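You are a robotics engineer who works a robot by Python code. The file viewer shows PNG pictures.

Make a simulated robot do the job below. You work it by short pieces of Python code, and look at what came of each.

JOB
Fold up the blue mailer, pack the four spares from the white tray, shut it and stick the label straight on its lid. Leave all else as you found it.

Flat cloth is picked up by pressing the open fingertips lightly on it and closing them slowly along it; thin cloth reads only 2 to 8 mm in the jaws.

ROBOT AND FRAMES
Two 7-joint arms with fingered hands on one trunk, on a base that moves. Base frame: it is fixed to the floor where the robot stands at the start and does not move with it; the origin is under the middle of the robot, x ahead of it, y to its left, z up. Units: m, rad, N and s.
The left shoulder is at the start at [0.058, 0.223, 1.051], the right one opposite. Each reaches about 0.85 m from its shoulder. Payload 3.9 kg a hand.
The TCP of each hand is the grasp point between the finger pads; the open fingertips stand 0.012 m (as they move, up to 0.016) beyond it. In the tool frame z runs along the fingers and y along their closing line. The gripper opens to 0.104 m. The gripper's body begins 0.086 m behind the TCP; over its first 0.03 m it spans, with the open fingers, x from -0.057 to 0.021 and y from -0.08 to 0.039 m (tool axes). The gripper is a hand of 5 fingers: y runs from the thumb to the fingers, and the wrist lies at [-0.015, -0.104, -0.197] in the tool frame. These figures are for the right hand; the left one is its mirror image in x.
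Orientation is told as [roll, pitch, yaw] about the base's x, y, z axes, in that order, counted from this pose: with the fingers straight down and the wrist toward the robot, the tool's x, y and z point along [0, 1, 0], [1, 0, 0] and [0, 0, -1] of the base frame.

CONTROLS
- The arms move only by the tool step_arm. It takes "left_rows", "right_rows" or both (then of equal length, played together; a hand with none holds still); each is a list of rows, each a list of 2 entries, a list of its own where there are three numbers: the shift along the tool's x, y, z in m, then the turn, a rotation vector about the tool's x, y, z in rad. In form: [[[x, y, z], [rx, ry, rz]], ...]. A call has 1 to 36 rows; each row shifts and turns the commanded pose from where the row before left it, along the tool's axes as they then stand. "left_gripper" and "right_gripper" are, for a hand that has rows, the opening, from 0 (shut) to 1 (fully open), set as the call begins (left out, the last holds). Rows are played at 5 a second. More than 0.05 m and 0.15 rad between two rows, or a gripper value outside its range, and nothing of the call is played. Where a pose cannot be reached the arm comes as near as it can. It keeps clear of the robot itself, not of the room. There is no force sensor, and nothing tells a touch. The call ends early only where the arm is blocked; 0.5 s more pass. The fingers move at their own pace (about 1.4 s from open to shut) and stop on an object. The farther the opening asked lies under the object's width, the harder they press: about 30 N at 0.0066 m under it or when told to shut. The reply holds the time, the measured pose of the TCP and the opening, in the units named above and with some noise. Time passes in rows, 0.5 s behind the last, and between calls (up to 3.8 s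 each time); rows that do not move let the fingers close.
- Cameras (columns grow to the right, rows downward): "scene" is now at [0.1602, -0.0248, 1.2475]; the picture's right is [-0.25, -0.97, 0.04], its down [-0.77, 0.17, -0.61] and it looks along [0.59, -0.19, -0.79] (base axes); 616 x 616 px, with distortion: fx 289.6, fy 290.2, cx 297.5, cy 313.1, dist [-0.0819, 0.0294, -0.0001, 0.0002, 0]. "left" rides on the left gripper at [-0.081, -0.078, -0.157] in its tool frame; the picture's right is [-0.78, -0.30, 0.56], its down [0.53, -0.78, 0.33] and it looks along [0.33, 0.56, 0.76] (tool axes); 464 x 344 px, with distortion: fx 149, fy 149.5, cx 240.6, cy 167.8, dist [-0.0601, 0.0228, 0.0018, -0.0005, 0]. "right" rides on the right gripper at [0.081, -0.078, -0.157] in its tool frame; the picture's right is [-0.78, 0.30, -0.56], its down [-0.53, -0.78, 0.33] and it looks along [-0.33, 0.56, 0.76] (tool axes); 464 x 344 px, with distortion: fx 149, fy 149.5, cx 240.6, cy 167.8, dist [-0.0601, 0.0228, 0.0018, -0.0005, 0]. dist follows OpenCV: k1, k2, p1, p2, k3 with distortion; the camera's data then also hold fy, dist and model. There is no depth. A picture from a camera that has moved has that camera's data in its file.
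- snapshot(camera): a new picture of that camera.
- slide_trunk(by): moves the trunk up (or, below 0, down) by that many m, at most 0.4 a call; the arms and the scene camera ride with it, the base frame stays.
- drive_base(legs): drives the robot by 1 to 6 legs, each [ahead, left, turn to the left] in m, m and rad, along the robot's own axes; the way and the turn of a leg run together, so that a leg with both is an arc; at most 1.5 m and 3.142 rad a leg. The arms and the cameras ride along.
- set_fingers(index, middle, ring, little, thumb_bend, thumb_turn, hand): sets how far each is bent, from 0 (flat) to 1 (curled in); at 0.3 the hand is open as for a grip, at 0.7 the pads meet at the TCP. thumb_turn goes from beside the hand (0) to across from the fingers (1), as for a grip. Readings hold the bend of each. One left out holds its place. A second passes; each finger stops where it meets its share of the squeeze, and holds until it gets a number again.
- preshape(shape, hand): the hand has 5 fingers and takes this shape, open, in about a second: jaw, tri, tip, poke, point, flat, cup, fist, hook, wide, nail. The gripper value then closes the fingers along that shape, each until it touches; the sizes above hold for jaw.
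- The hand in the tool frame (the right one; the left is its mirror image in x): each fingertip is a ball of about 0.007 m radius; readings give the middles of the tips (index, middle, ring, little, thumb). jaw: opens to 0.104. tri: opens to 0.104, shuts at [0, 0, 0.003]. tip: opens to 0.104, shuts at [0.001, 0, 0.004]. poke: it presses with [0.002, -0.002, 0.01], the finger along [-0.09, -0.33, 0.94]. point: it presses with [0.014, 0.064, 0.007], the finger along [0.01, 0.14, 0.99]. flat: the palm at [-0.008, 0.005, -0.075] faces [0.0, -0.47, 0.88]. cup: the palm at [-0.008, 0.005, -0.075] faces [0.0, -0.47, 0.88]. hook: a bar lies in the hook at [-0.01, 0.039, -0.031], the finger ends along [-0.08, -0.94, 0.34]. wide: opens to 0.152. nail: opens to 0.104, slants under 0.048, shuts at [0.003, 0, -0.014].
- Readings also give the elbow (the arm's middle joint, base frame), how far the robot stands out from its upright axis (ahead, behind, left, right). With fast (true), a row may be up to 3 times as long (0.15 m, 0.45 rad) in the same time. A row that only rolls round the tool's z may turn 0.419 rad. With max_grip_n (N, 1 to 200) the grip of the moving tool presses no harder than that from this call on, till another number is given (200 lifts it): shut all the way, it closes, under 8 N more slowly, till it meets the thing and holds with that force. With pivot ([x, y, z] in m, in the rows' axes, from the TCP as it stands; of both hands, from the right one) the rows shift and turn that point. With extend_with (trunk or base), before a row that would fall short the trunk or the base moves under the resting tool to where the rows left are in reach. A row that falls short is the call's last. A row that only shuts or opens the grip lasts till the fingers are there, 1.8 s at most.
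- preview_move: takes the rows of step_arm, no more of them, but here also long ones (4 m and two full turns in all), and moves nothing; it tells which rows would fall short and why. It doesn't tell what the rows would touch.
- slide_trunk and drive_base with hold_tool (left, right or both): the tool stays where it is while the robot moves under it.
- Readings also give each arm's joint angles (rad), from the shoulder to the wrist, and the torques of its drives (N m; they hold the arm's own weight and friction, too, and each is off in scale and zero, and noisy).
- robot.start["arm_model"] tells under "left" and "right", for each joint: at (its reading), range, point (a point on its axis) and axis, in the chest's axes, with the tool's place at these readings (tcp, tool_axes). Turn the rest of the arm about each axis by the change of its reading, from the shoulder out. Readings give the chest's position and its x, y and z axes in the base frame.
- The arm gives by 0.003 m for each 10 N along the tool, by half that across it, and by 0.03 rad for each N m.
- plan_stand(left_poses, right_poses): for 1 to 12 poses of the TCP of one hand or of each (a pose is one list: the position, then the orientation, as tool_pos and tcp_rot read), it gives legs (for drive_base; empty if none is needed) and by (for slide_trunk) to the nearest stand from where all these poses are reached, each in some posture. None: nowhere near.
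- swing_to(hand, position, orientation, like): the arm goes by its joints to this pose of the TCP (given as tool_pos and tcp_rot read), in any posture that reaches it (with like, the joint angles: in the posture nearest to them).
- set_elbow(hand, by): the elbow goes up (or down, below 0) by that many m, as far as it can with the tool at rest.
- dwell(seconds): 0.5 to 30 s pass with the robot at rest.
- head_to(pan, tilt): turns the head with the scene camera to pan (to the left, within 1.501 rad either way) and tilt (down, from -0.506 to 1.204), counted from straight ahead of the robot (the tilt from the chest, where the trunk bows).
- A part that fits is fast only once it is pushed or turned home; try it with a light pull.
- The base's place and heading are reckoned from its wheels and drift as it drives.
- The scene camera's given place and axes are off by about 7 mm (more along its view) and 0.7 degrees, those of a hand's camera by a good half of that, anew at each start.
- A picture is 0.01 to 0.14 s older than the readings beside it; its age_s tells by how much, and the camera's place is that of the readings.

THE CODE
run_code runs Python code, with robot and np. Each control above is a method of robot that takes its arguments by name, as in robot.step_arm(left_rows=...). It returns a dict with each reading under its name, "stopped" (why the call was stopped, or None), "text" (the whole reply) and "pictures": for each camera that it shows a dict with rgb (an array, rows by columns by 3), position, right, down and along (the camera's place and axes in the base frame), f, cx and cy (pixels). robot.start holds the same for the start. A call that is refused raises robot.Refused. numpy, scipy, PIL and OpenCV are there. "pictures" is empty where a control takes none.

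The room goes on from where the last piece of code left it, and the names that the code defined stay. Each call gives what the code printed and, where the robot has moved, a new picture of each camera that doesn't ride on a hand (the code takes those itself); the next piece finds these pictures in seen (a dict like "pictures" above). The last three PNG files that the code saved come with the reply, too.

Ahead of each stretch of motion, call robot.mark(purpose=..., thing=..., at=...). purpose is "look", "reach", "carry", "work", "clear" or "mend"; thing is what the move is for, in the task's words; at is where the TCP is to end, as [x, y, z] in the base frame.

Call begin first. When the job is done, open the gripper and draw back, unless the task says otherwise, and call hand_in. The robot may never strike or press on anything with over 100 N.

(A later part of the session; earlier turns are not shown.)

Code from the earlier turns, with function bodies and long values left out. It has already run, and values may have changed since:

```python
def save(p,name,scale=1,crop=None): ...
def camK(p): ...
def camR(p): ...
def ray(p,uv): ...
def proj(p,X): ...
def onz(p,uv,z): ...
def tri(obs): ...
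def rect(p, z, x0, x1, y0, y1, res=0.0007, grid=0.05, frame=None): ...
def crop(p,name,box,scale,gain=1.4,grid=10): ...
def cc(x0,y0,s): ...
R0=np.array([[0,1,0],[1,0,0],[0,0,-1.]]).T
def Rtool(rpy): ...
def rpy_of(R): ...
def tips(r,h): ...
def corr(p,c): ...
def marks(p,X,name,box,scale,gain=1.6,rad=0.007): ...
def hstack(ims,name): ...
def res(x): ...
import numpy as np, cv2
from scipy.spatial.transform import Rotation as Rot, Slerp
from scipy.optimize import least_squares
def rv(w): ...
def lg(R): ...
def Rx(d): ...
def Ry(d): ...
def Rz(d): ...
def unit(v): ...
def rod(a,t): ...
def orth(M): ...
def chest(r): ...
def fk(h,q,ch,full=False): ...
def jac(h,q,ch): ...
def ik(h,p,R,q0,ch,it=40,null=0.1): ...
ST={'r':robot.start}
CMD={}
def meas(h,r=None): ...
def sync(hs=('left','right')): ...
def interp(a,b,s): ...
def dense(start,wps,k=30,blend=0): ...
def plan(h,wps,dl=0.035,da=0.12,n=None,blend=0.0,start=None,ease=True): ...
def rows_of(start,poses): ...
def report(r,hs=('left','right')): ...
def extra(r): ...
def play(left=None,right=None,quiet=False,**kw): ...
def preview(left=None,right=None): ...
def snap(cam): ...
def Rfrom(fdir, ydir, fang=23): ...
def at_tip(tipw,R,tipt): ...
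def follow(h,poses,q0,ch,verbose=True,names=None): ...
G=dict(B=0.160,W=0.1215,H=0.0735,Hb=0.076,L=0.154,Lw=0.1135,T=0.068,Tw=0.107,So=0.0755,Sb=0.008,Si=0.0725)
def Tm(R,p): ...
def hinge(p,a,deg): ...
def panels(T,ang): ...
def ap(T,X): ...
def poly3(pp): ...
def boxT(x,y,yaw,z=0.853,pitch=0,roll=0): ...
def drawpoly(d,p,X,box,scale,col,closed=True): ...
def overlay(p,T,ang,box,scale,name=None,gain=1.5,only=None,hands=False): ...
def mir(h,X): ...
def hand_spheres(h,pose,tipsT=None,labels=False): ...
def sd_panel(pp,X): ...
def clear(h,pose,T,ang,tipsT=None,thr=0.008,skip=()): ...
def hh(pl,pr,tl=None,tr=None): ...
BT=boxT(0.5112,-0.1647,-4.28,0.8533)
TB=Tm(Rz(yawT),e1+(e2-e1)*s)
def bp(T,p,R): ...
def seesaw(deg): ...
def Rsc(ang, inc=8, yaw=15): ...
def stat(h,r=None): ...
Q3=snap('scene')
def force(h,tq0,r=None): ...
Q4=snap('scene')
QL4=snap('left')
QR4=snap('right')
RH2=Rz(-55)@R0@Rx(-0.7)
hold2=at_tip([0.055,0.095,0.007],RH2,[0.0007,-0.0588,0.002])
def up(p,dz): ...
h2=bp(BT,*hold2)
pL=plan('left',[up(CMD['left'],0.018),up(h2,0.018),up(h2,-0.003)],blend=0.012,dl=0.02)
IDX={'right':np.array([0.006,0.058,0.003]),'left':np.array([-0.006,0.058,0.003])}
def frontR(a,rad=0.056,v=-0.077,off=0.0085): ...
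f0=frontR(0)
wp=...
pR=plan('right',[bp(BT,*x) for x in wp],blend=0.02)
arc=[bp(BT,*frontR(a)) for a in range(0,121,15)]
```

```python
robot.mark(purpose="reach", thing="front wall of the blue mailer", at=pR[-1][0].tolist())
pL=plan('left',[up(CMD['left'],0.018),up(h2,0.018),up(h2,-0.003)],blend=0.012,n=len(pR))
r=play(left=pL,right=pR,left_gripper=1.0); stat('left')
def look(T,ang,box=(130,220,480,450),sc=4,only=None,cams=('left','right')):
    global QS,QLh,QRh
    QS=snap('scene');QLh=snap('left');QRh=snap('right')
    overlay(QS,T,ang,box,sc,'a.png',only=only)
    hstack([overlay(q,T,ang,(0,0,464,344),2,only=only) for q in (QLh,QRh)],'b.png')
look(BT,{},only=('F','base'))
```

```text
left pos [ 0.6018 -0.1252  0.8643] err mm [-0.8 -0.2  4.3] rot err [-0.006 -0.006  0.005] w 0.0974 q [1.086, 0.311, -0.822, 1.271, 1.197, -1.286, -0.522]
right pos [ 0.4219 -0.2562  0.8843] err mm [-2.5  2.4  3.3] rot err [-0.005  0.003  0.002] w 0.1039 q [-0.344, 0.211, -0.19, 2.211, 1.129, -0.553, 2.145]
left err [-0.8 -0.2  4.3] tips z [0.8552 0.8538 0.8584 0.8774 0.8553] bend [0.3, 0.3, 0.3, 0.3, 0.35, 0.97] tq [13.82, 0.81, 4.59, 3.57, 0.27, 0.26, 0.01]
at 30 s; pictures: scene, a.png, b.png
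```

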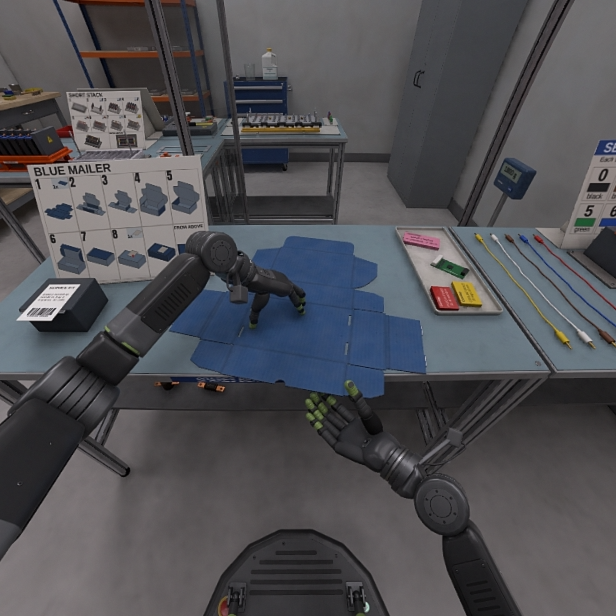

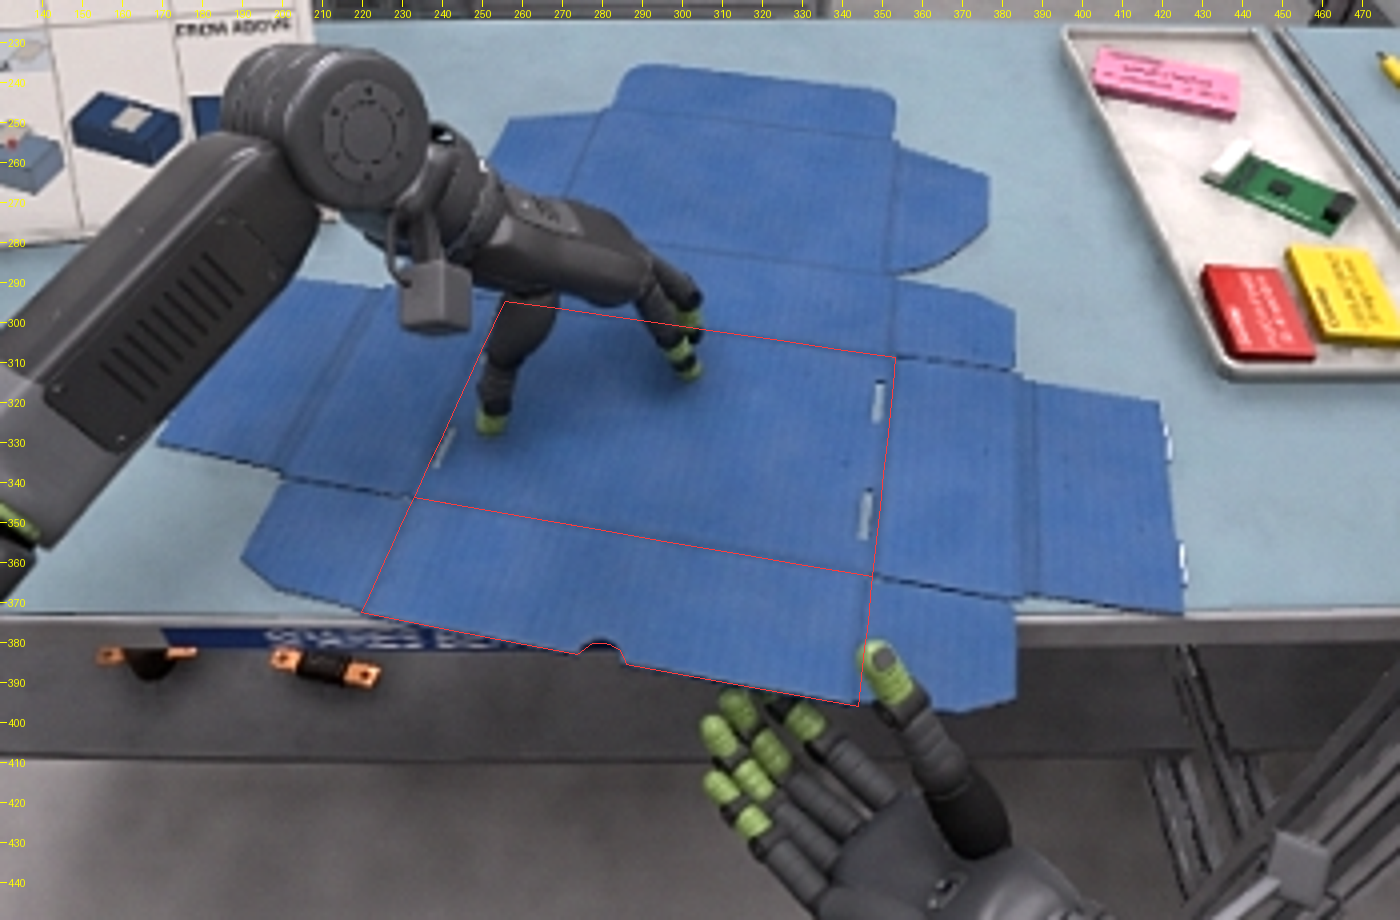

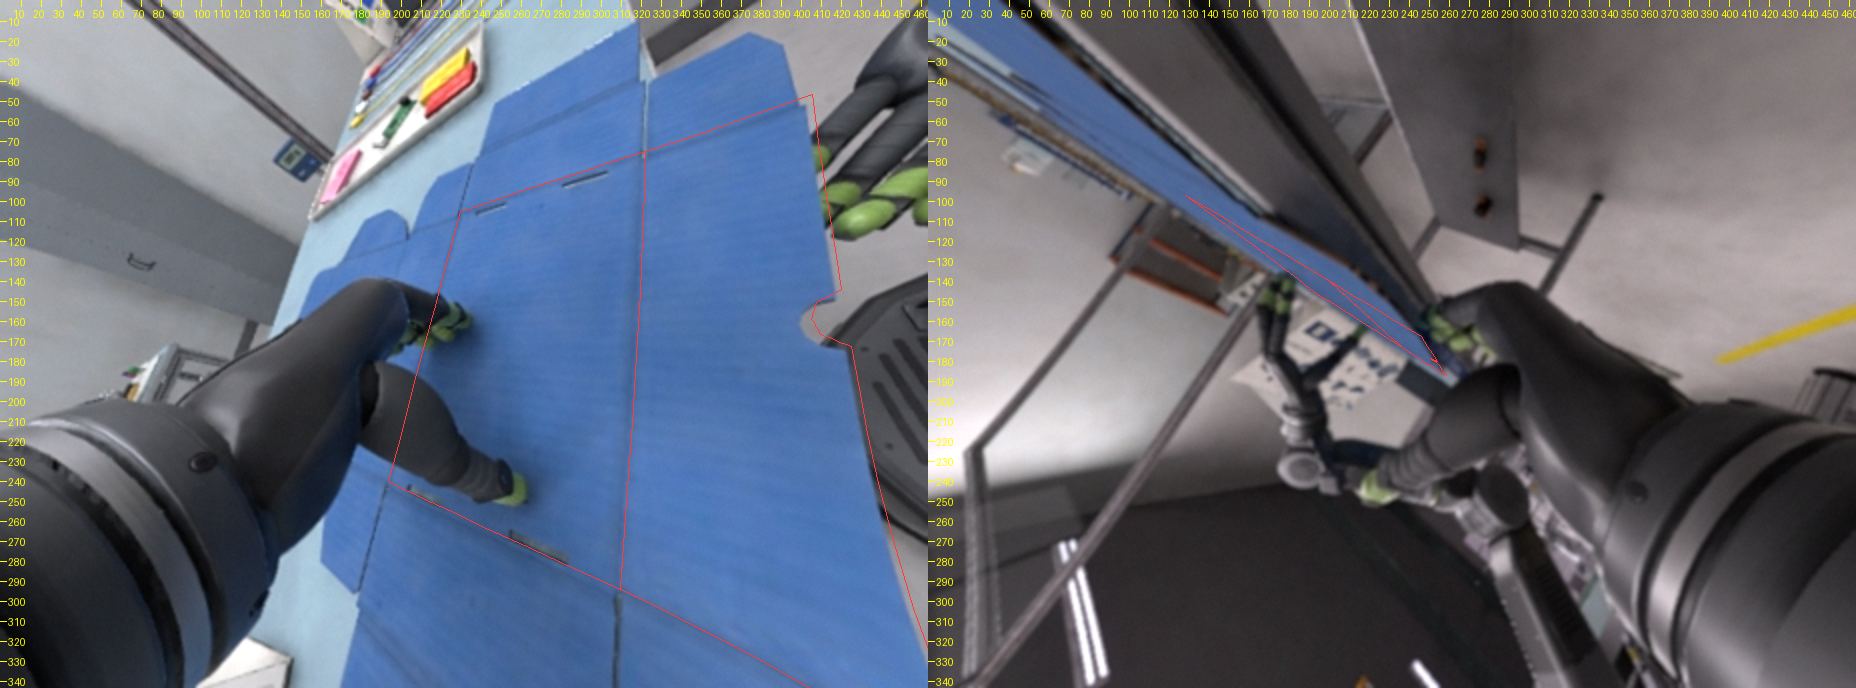

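```python
def getcmd(h):
    T=np.array(ST['r'][h+'_fingertips']);A=[];Bv=[]
    for d in ([0,0,0],[1.3,0,0],[0,1.3,0],[0,0,1.3]):
        r=robot.preview_move(**{h+'_rows':[[d,[0,0,0]]]})
        k=[k for k in r if k.startswith(h+' fingertips')][0]
        A.append(T+d);Bv.append(np.array(r[k]))
    A=np.vstack(A);Bv=np.vstack(Bv);a=A.mean(0);b=Bv.mean(0)
    u,s,vt=np.linalg.svd((Bv-b).T@(A-a));R=u@np.diag([1,1,np.linalg.det(u@vt)])@vt
    p=b-R@a;return (p,R),np.abs(A@R.T+p-Bv).max()
for h in ('left','right'):
    c,e=getcmd(h);print(h,e,'ctrl-CMD',np.round((c[0]-CMD[h][0])*1000,1),lg(c[1]@CMD[h][1].T),'meas-ctrl',np.round((meas(h)[0]-c[0])*1000,1),lg(meas(h)[1]@c[1].T))
```

```text
left 0.0014279117993085677 ctrl-CMD [-0.3  0.2  1.2] [ 0.0007 -0.0006  0.0006] meas-ctrl [-0.5 -0.5  3.1] [-0.0064 -0.0051  0.0041]
right 0.000828290397551612 ctrl-CMD [-1.6  0.3  1. ] [-0.0017  0.0017 -0.0002] meas-ctrl [-0.9  2.1  2.4] [-0.0029  0.001   0.0023]
at 32 s; pictures: scene
```

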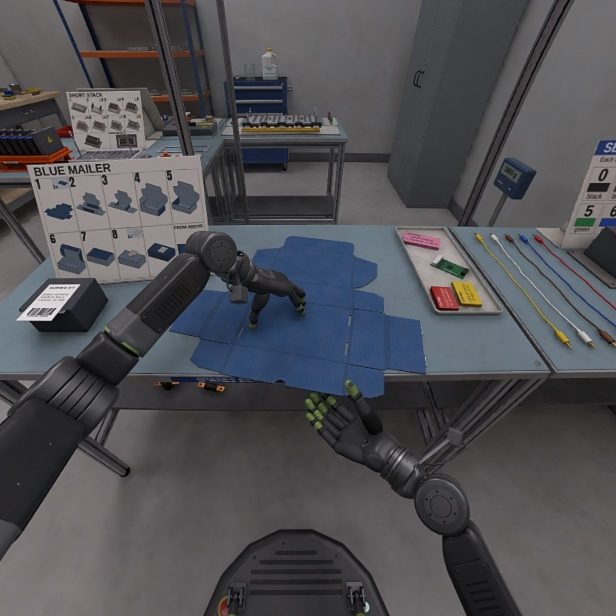

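```python
for h in ('left','right'): CMD[h]=getcmd(h)[0]
arc=plan('right',[bp(BT,*frontR(a)) for a in range(0,61,5)],dl=0.012)
robot.mark(purpose="work", thing="fold up the front wall of the blue mailer", at=bp(BT,*frontR(115))[0].tolist())
r=play(left=[up(h2,-0.004)],right=arc); stat('left'); stat('right')
look(BT,{'F':60},only=('F','base','eFL','eFR'))
```

```text
left pos [ 0.6027 -0.1253  0.867 ] err mm [ 0.1 -0.3  8. ] rot err [ 0.001 -0.007  0.007] w 0.0961 q [1.094, 0.307, -0.824, 1.265, 1.192, -1.292, -0.517]
right pos [ 0.446  -0.257   0.9472] err mm [-2.3 -0.9 -1.6] rot err [-0.007  0.013  0.   ] w 0.1018 q [-0.164, 0.176, -0.145, 2.393, 0.766, -0.909, 2.628]
left err [ 0.1 -0.3  8. ] tips z [0.8576 0.8581 0.8609 0.8801 0.8586] bend [0.3, 0.29, 0.3, 0.3, 0.38, 0.97] tq [9.16, 0.88, 1.51, 1.71, 0.1, -0.67, -0.11]
right err [-2.3 -0.9 -1.6] tips z [0.8875 0.8888 0.8859 0.8807 0.9949] bend [0.3, 0.3, 0.3, 0.3, 0.3, 0.97] tq [6.91, -1.43, 0.75, 8.16, 0.52, 2.28, -0.14]
at 37 s; pictures: scene, a.png, b.png
```

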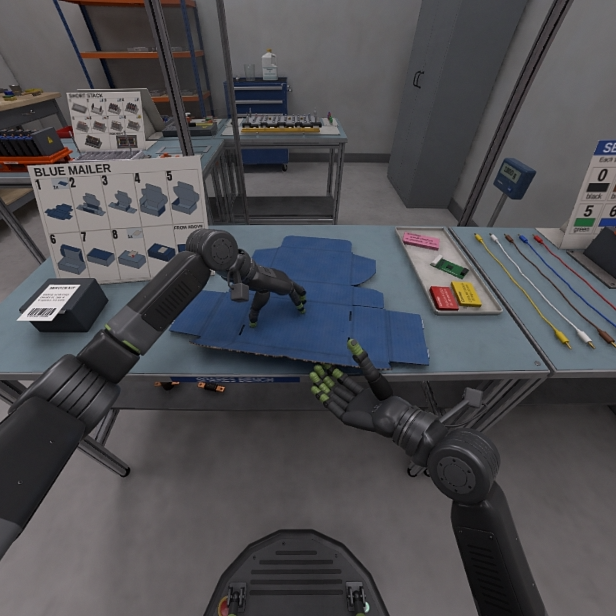

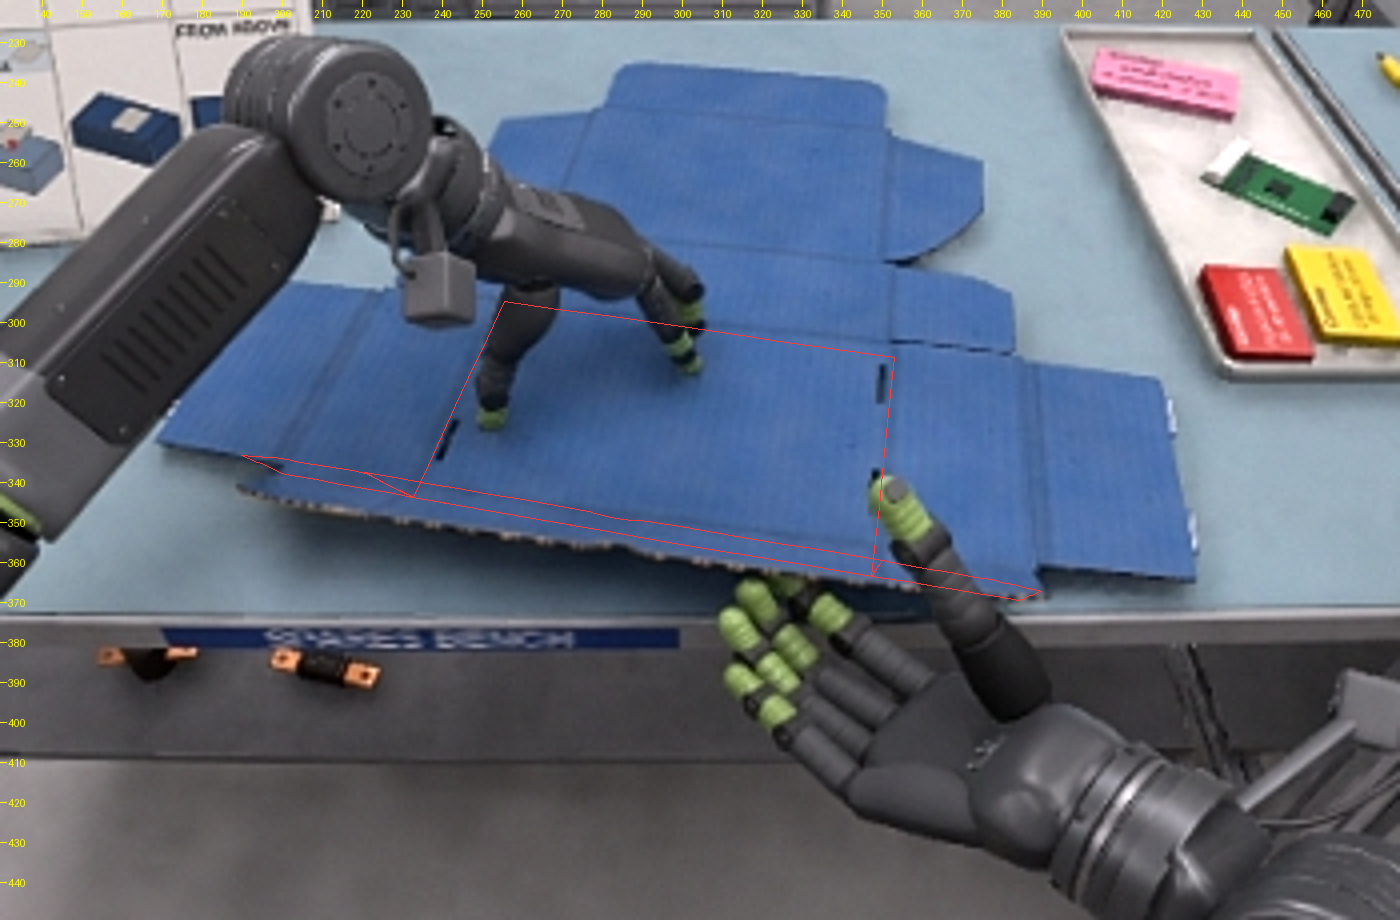

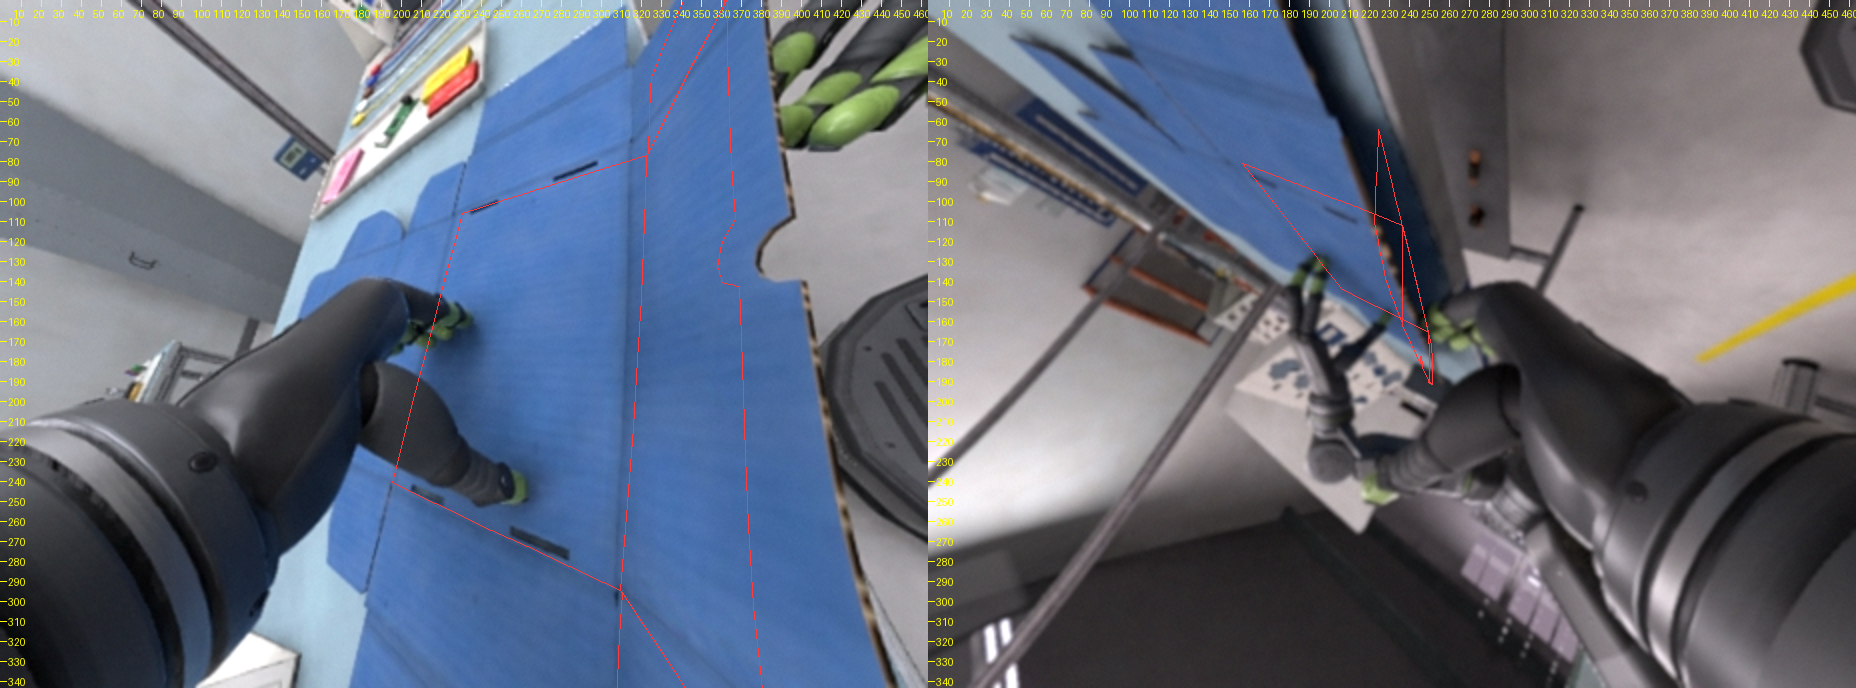

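```python
lib3=r'''
def fitbox(obs,T0,ang0,free=(),pose='full',prior=None,verbose=True):
    # obs: (picture,panel,(u,v),(px,py))
    idx={'full':[0,1,2,3,4,5],'plane':[0,1,5],'none':[]}[pose]
    def mk(x):
        d=np.zeros(6);d[idx]=x[:len(idx)];T=T0@Tm(rv(d[3:]),d[:3]);a=dict(ang0)
        for k,v in zip(free,x[len(idx):]):a[k]=v
        return T,a
    def f(x):
        T,a=mk(x);P=panels(T,a);o=[]
        for p,k,uv,px in obs:
            if len(uv)==2 and np.isscalar(uv[0]): o+=list(proj(p,ap(P[k][0],[uv[0],uv[1],0]))[0]-np.array(px))
            else:
                s=np.linspace(-0.2,1.2,60)[:,None];L=proj(p,ap(P[k][0],np.c_[np.array(uv[0])*(1-s)+np.array(uv[1])*s,np.zeros(60)]))
                i=min(58,np.linalg.norm(L-px,axis=1).argmin());t=unit(L[i+1]-L[i]);d=np.array(px)-L[i];o.append(t[0]*d[1]-t[1]*d[0])
        o+=list((x-x0)*np.r_[np.full(len(idx),3.),np.full(len(free),0.003)])
        return np.array(o)
    x0=np.r_[np.zeros(len(idx)),[ang0.get(k,0) for k in free]]
    s=least_squares(f,x0,x_scale=np.r_[np.full(len(idx),0.01),np.full(len(free),5.)],loss='soft_l1');T,a=mk(s.x)
    if verbose: print('pos',T[:3,3],'rpy',np.round(Rot.from_matrix(T[:3,:3]).as_euler('xyz',degrees=True),1),{k:round(a[k],1) for k in free},'res',np.round(s.fun[:-len(x0)],1))
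    return T,a
W_,B_,H_=G['W'],G['B'],G['H']
'''
exec(lib3)
a=cc(130,220,4);b=cc(0,0,2);b2=cc(-464,0,2)
obs=[(QS,'iR',(0.007,-0.2775),a(1196,582)),(QS,'iR',(0.153,-0.2775),a(1160,380)),(QS,'iL',(0.007,0.2775),a(157,440)),(QS,'base',(B_,-W_),a(893,339)),(QS,'base',(0.121,-0.117),a(882,383)),(QS,'base',(0.0375,0.117),a(446,440)),
(QS,'dR',(0.356,-0.1765),a(983,162)),(QS,'dL',(0.356,0.1765),a(508,122)),(QS,'eFR',(-0.055,-0.1945),a(1042,597)),(QS,'eFL',(-0.055,0.1945),a(237,487)),
(QLh,'F',(-H_,0.012),b(806,281)),(QLh,'F',(-H_,-0.012),b(794,217)),(QLh,'base',(0.0375,-0.117),b(575,171)),(QLh,'base',(0.121,-0.117),b(484,207)),(QLh,'base',(0.0375,0.117),b(540,543)),(QLh,'base',(0,W_),b(618,592)),(QLh,'base',(0,-W_),b(632,140))]
T,an=fitbox(obs,BT,{'F':45},free=('F','B'))
overlay(QS,T,an,(130,220,480,450),4,'a.png')
print('R tips in wall frame',ap(np.linalg.inv(panels(T,an)['F'][0]),tips(ST['r'],'right')))
print('L tips in base frame',ap(np.linalg.inv(T),tips(ST['r'],'left')))
```

```text
pos [ 0.5147 -0.1666  0.8625] rpy [-1.2  2.1 -2.7] {'F': np.float64(39.5), 'B': np.float64(2.3)} res [ 0.3 -0.3  0.2 -0.1 -0.5  1.  -0.2  0.8 -0.1  0.7 -0.2  0.1 -0.3  0.2 -1.1 -0.2  1.2  0.2 -0.6  0.1 -0.2  1.8  0.2 -1.8  0.3 -0.6 -0.1 -0.9 -0.8  0.5 -0.4
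 -0.9  0.1  1.6]
R tips in wall frame [[-0.0529 -0.0758 -0.0063]
 [-0.0635 -0.0643 -0.0136]
 [-0.0735 -0.058  -0.0264]
 [-0.087  -0.0639 -0.0455]
 [-0.1487 -0.1144  0.0511]]
L tips in base frame [[ 0.1131 -0.005   0.0063]
 [ 0.1298  0.0011  0.0075]
 [ 0.1423  0.0106  0.011 ]
 [ 0.1519  0.0211  0.0307]
 [ 0.053   0.0928  0.0071]]
at 37 s; pictures: a.png
```

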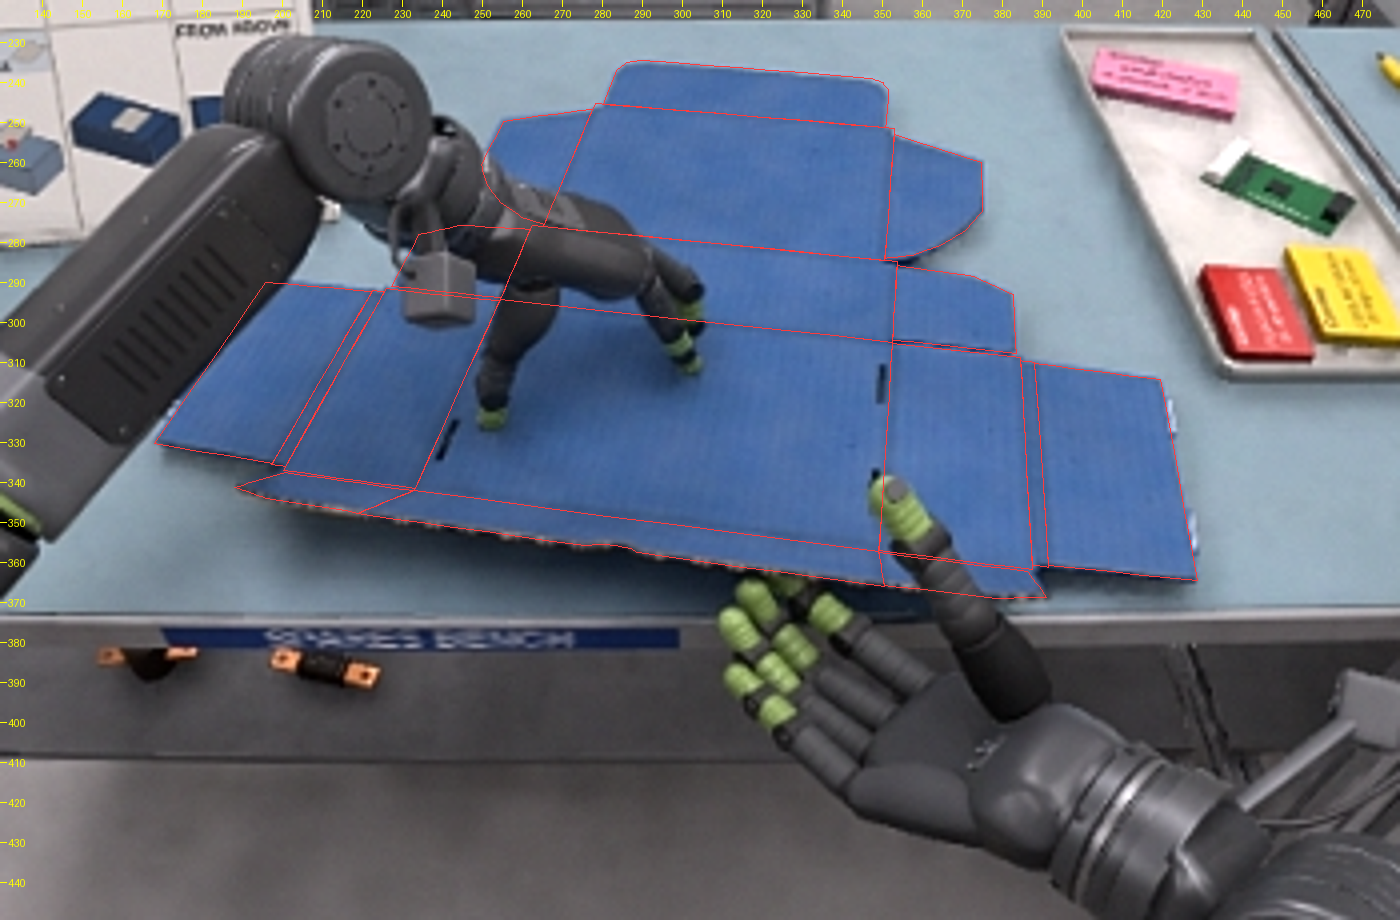

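```python
BT=boxT(0.5147,-0.1666,-2.7,0.8533)
arc=plan('right',[bp(BT,*frontR(a,rad,off=0.006)) for a,rad in ((62,0.052),(80,0.050))],n=5,ease=False)
r=play(left=[up(h2,-0.007)],right=arc); stat('left'); stat('right')
look(BT,{'F':75},only=('F','base','eFL','eFR','iR','dR'))
```

```text
left pos [ 0.6025 -0.125   0.8627] err mm [-0.1 -0.   6.7] rot err [-0.005 -0.008  0.008] w 0.0934 q [1.084, 0.307, -0.822, 1.267, 1.194, -1.281, -0.52]
right pos [ 0.4738 -0.2591  0.9543] err mm [-2.4  0.2  0.6] rot err [-0.001  0.008  0.006] w 0.101 q [-0.035, 0.227, -0.129, 2.33, 0.826, -0.972, 2.674]
left err [-0.1 -0.   6.7] tips z [0.8537 0.8526 0.8569 0.876  0.8531] bend [0.3, 0.3, 0.3, 0.3, 0.38, 0.97] tq [10.21, 2.48, 2.56, 1.88, -0.17, -0.61, -0.25]
right err [-2.4  0.2  0.6] tips z [0.9034 0.894  0.8924 0.8877 1.0039] bend [0.36, 0.3, 0.3, 0.3, 0.3, 0.97] tq [7.83, -0.12, 2.09, 6.98, 0.23, 2.1, -0.08]
at 40 s; pictures: scene, a.png, b.png
```

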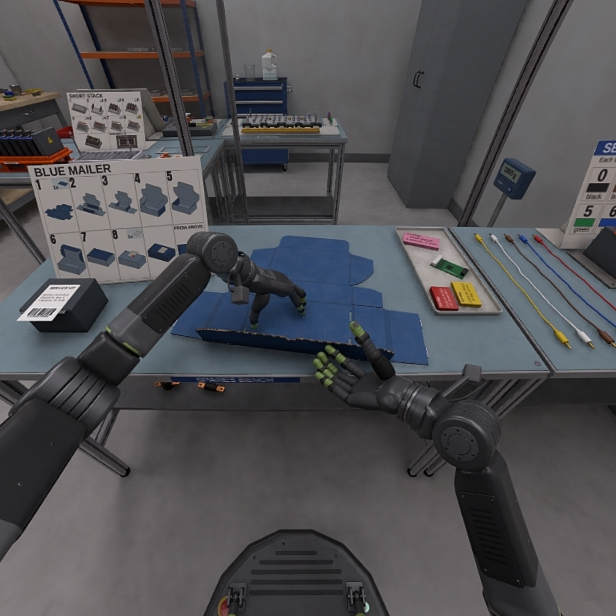

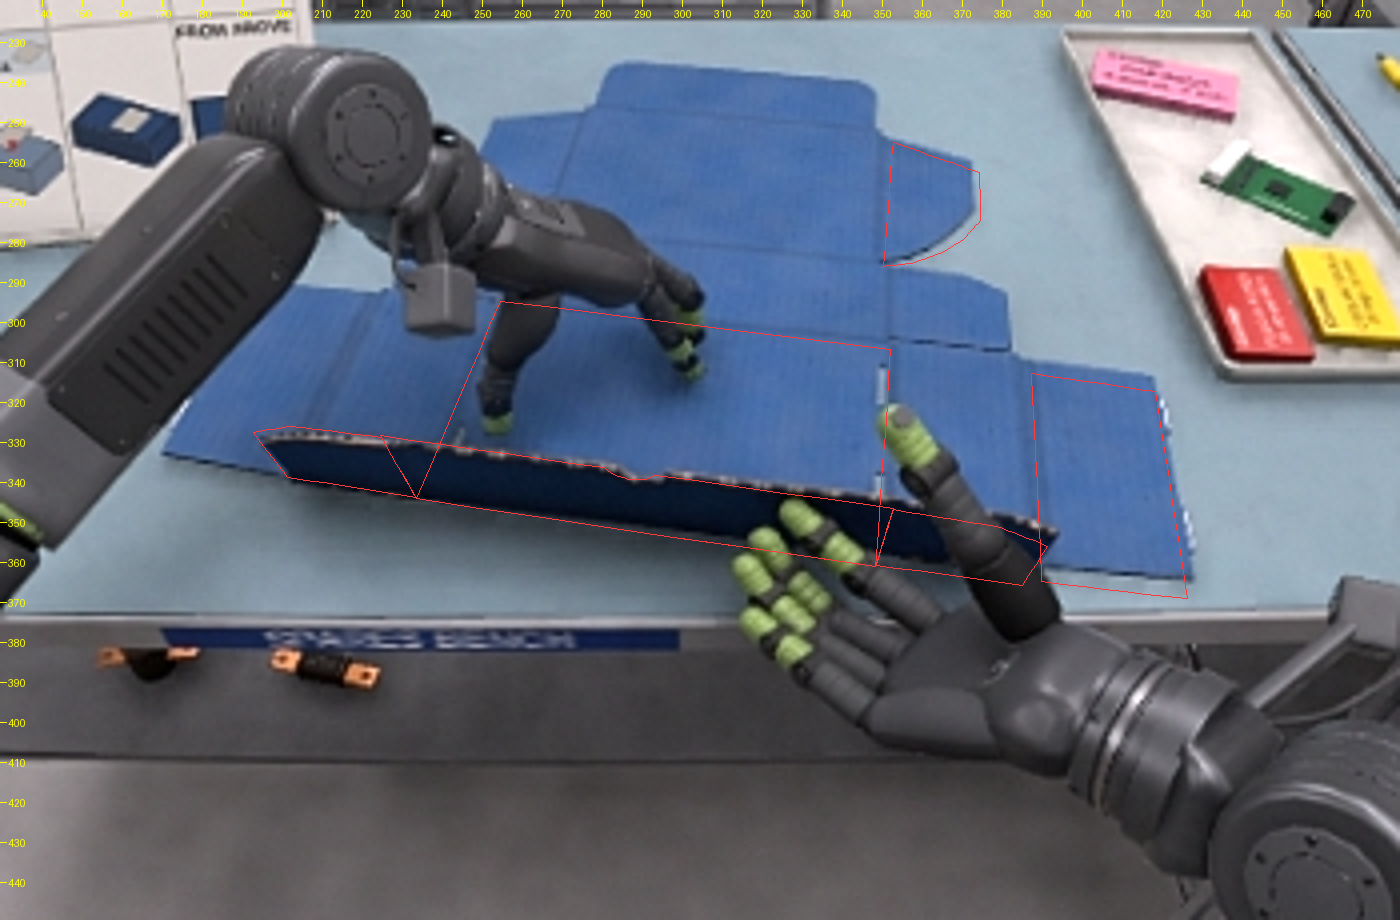

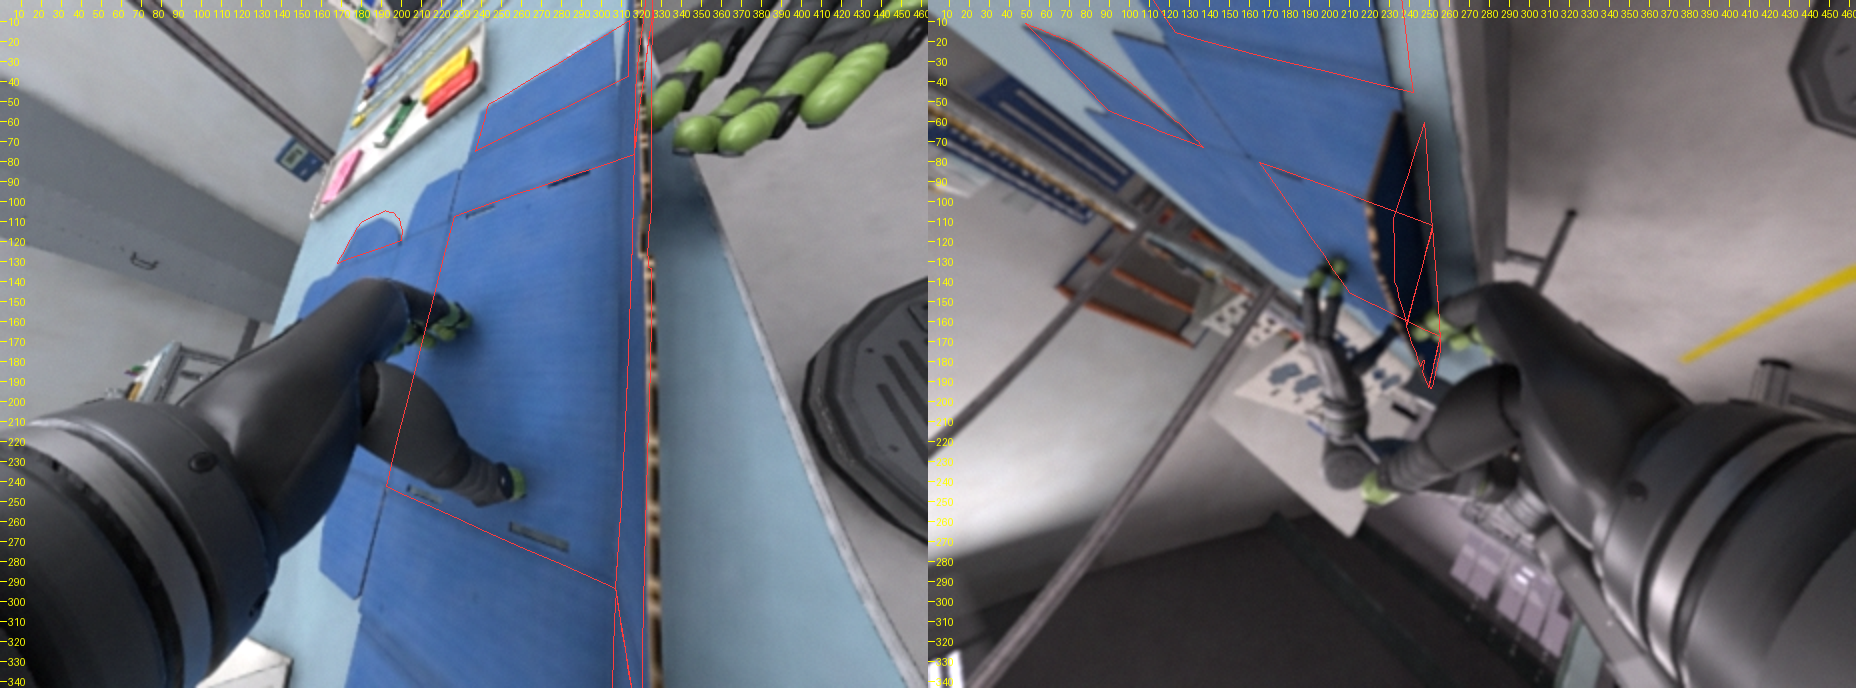

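```python
BT=boxT(0.5165,-0.1660,-1.6,0.8533)
arc=plan('right',[bp(BT,*up(frontR(a,rad,off=0.005),-0.006)) for a,rad in ((95,0.056),(108,0.057),(120,0.058))],n=6,ease=False)
r=play(right=arc); stat('left'); stat('right')
look(BT,{'F':118},only=('F','base','eFL','eFR','iR','dR'))
```

```text
right pos [ 0.5199 -0.2562  0.9563] err mm [-1.3  1.3  2.4] rot err [0.005 0.    0.009] w 0.1008 q [0.141, 0.243, -0.131, 2.204, 0.852, -1.066, 2.705]
left err [0.2 0.4 6.3] tips z [0.8534 0.8523 0.8567 0.8758 0.8513] bend [0.3, 0.3, 0.3, 0.3, 0.37, 0.97] tq [10.81, 1.41, 1.96, 1.34, -0.12, -0.85, -0.06]
right err [-1.3  1.3  2.4] tips z [0.9065 0.8945 0.893  0.8894 1.0071] bend [0.38, 0.3, 0.3, 0.3, 0.3, 0.97] tq [8.82, 0.97, 2.48, 4.78, -0.37, 1.39, -0.01]
at 44 s; pictures: scene, a.png, b.png
```

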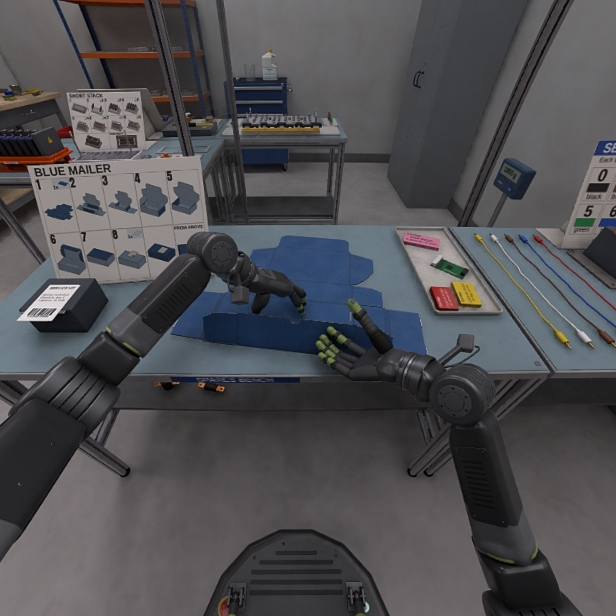

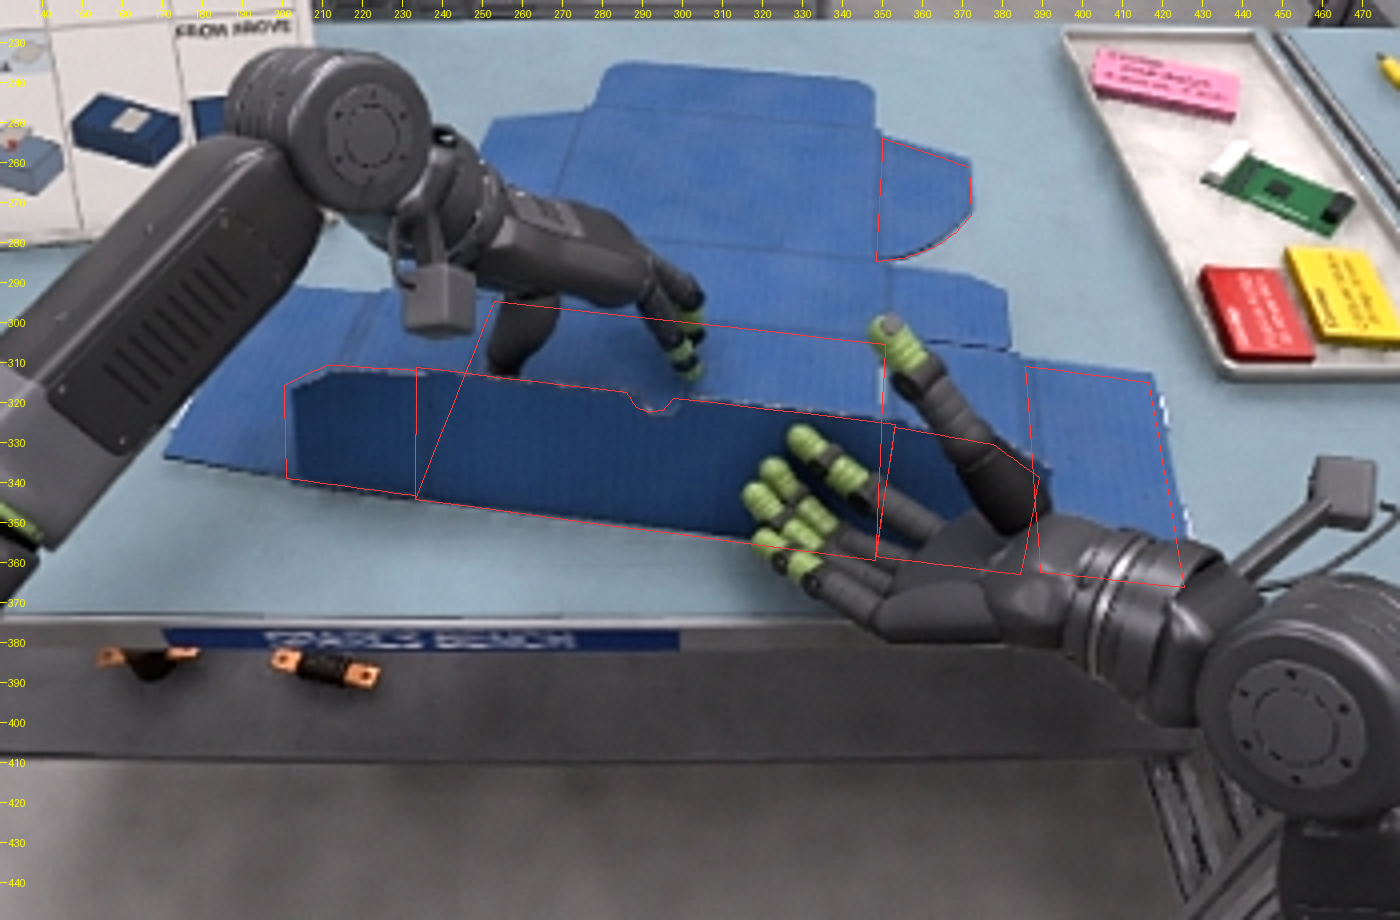

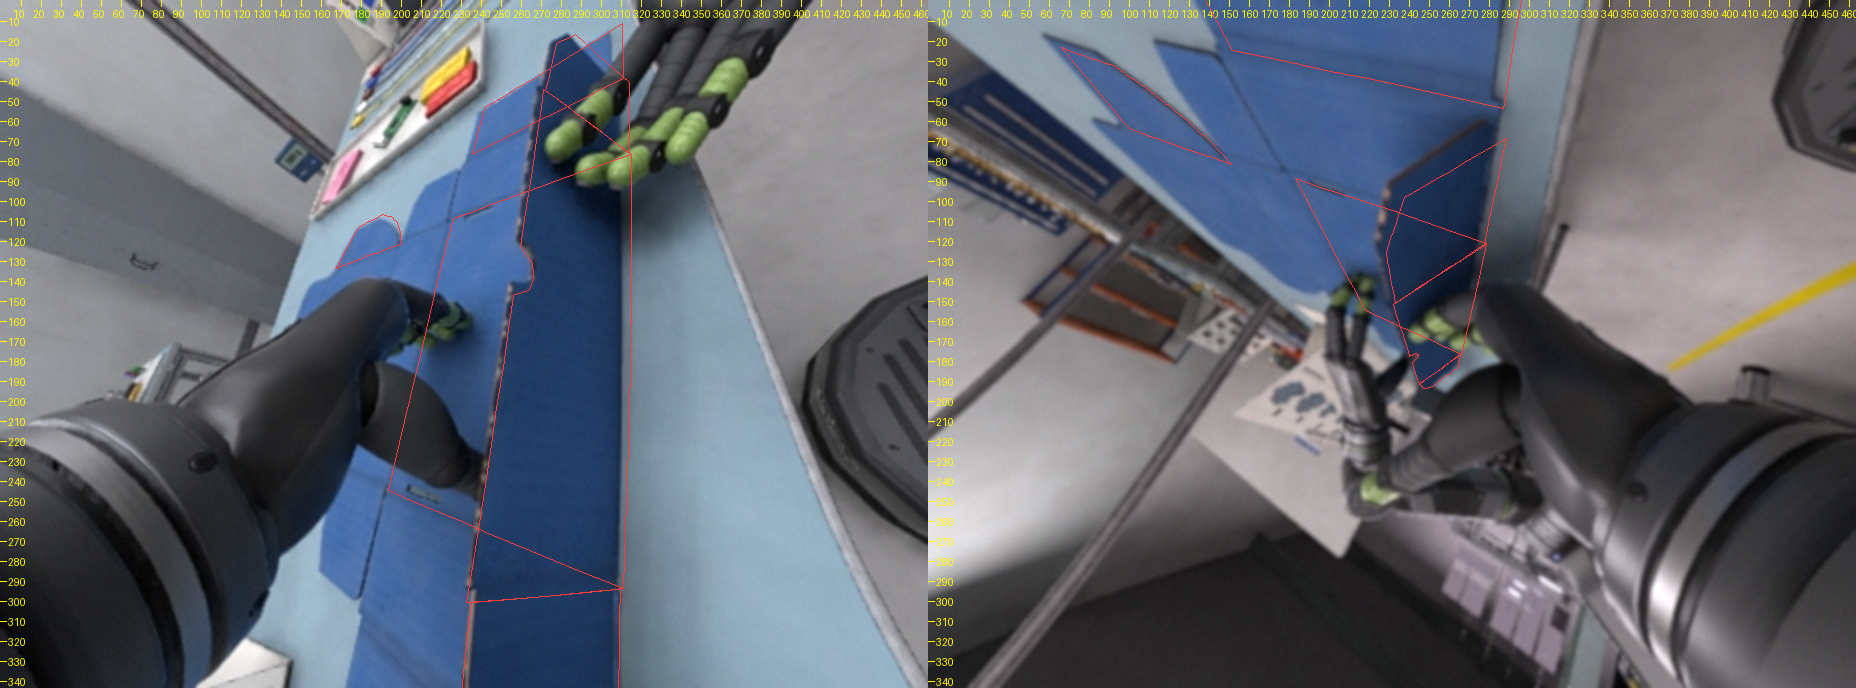

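```python
BT=boxT(0.5190,-0.1655,-1.5,0.8533)
c=CMD['right']
pR=plan('right',[(c[0]+BT[:3,:3]@[-0.055,-0.012,0.0],c[1])],n=5)
robot.mark(purpose="clear", thing="front wall of the blue mailer", at=pR[-1][0].tolist())
r=play(right=pR); stat('left'); stat('right')
look(BT,{'F':90},only=('F','base','eFL','eFR','iR','dR'))
```

```text
right pos [ 0.4671 -0.2695  0.9521] err mm [ 1.2 -1.4 -1.8] rot err [ 0.001 -0.     0.005] w 0.1011 q [-0.03, 0.258, -0.101, 2.367, 0.834, -1.058, 2.709]
left err [-0.8 -0.   7. ] tips z [0.8539 0.8527 0.8571 0.8762 0.8531] bend [0.3, 0.3, 0.3, 0.3, 0.37, 0.97] tq [10.47, 1.56, 2.18, 1.76, -0.16, -0.6, -0.07]
right err [ 1.2 -1.4 -1.8] tips z [0.8905 0.8902 0.8887 0.8851 1.0029] bend [0.31, 0.3, 0.3, 0.3, 0.3, 0.97] tq [4.92, 1.78, 1.39, 5.5, 0.41, 1.05, -0.08]
at 46 s; pictures: scene, a.png, b.png
```

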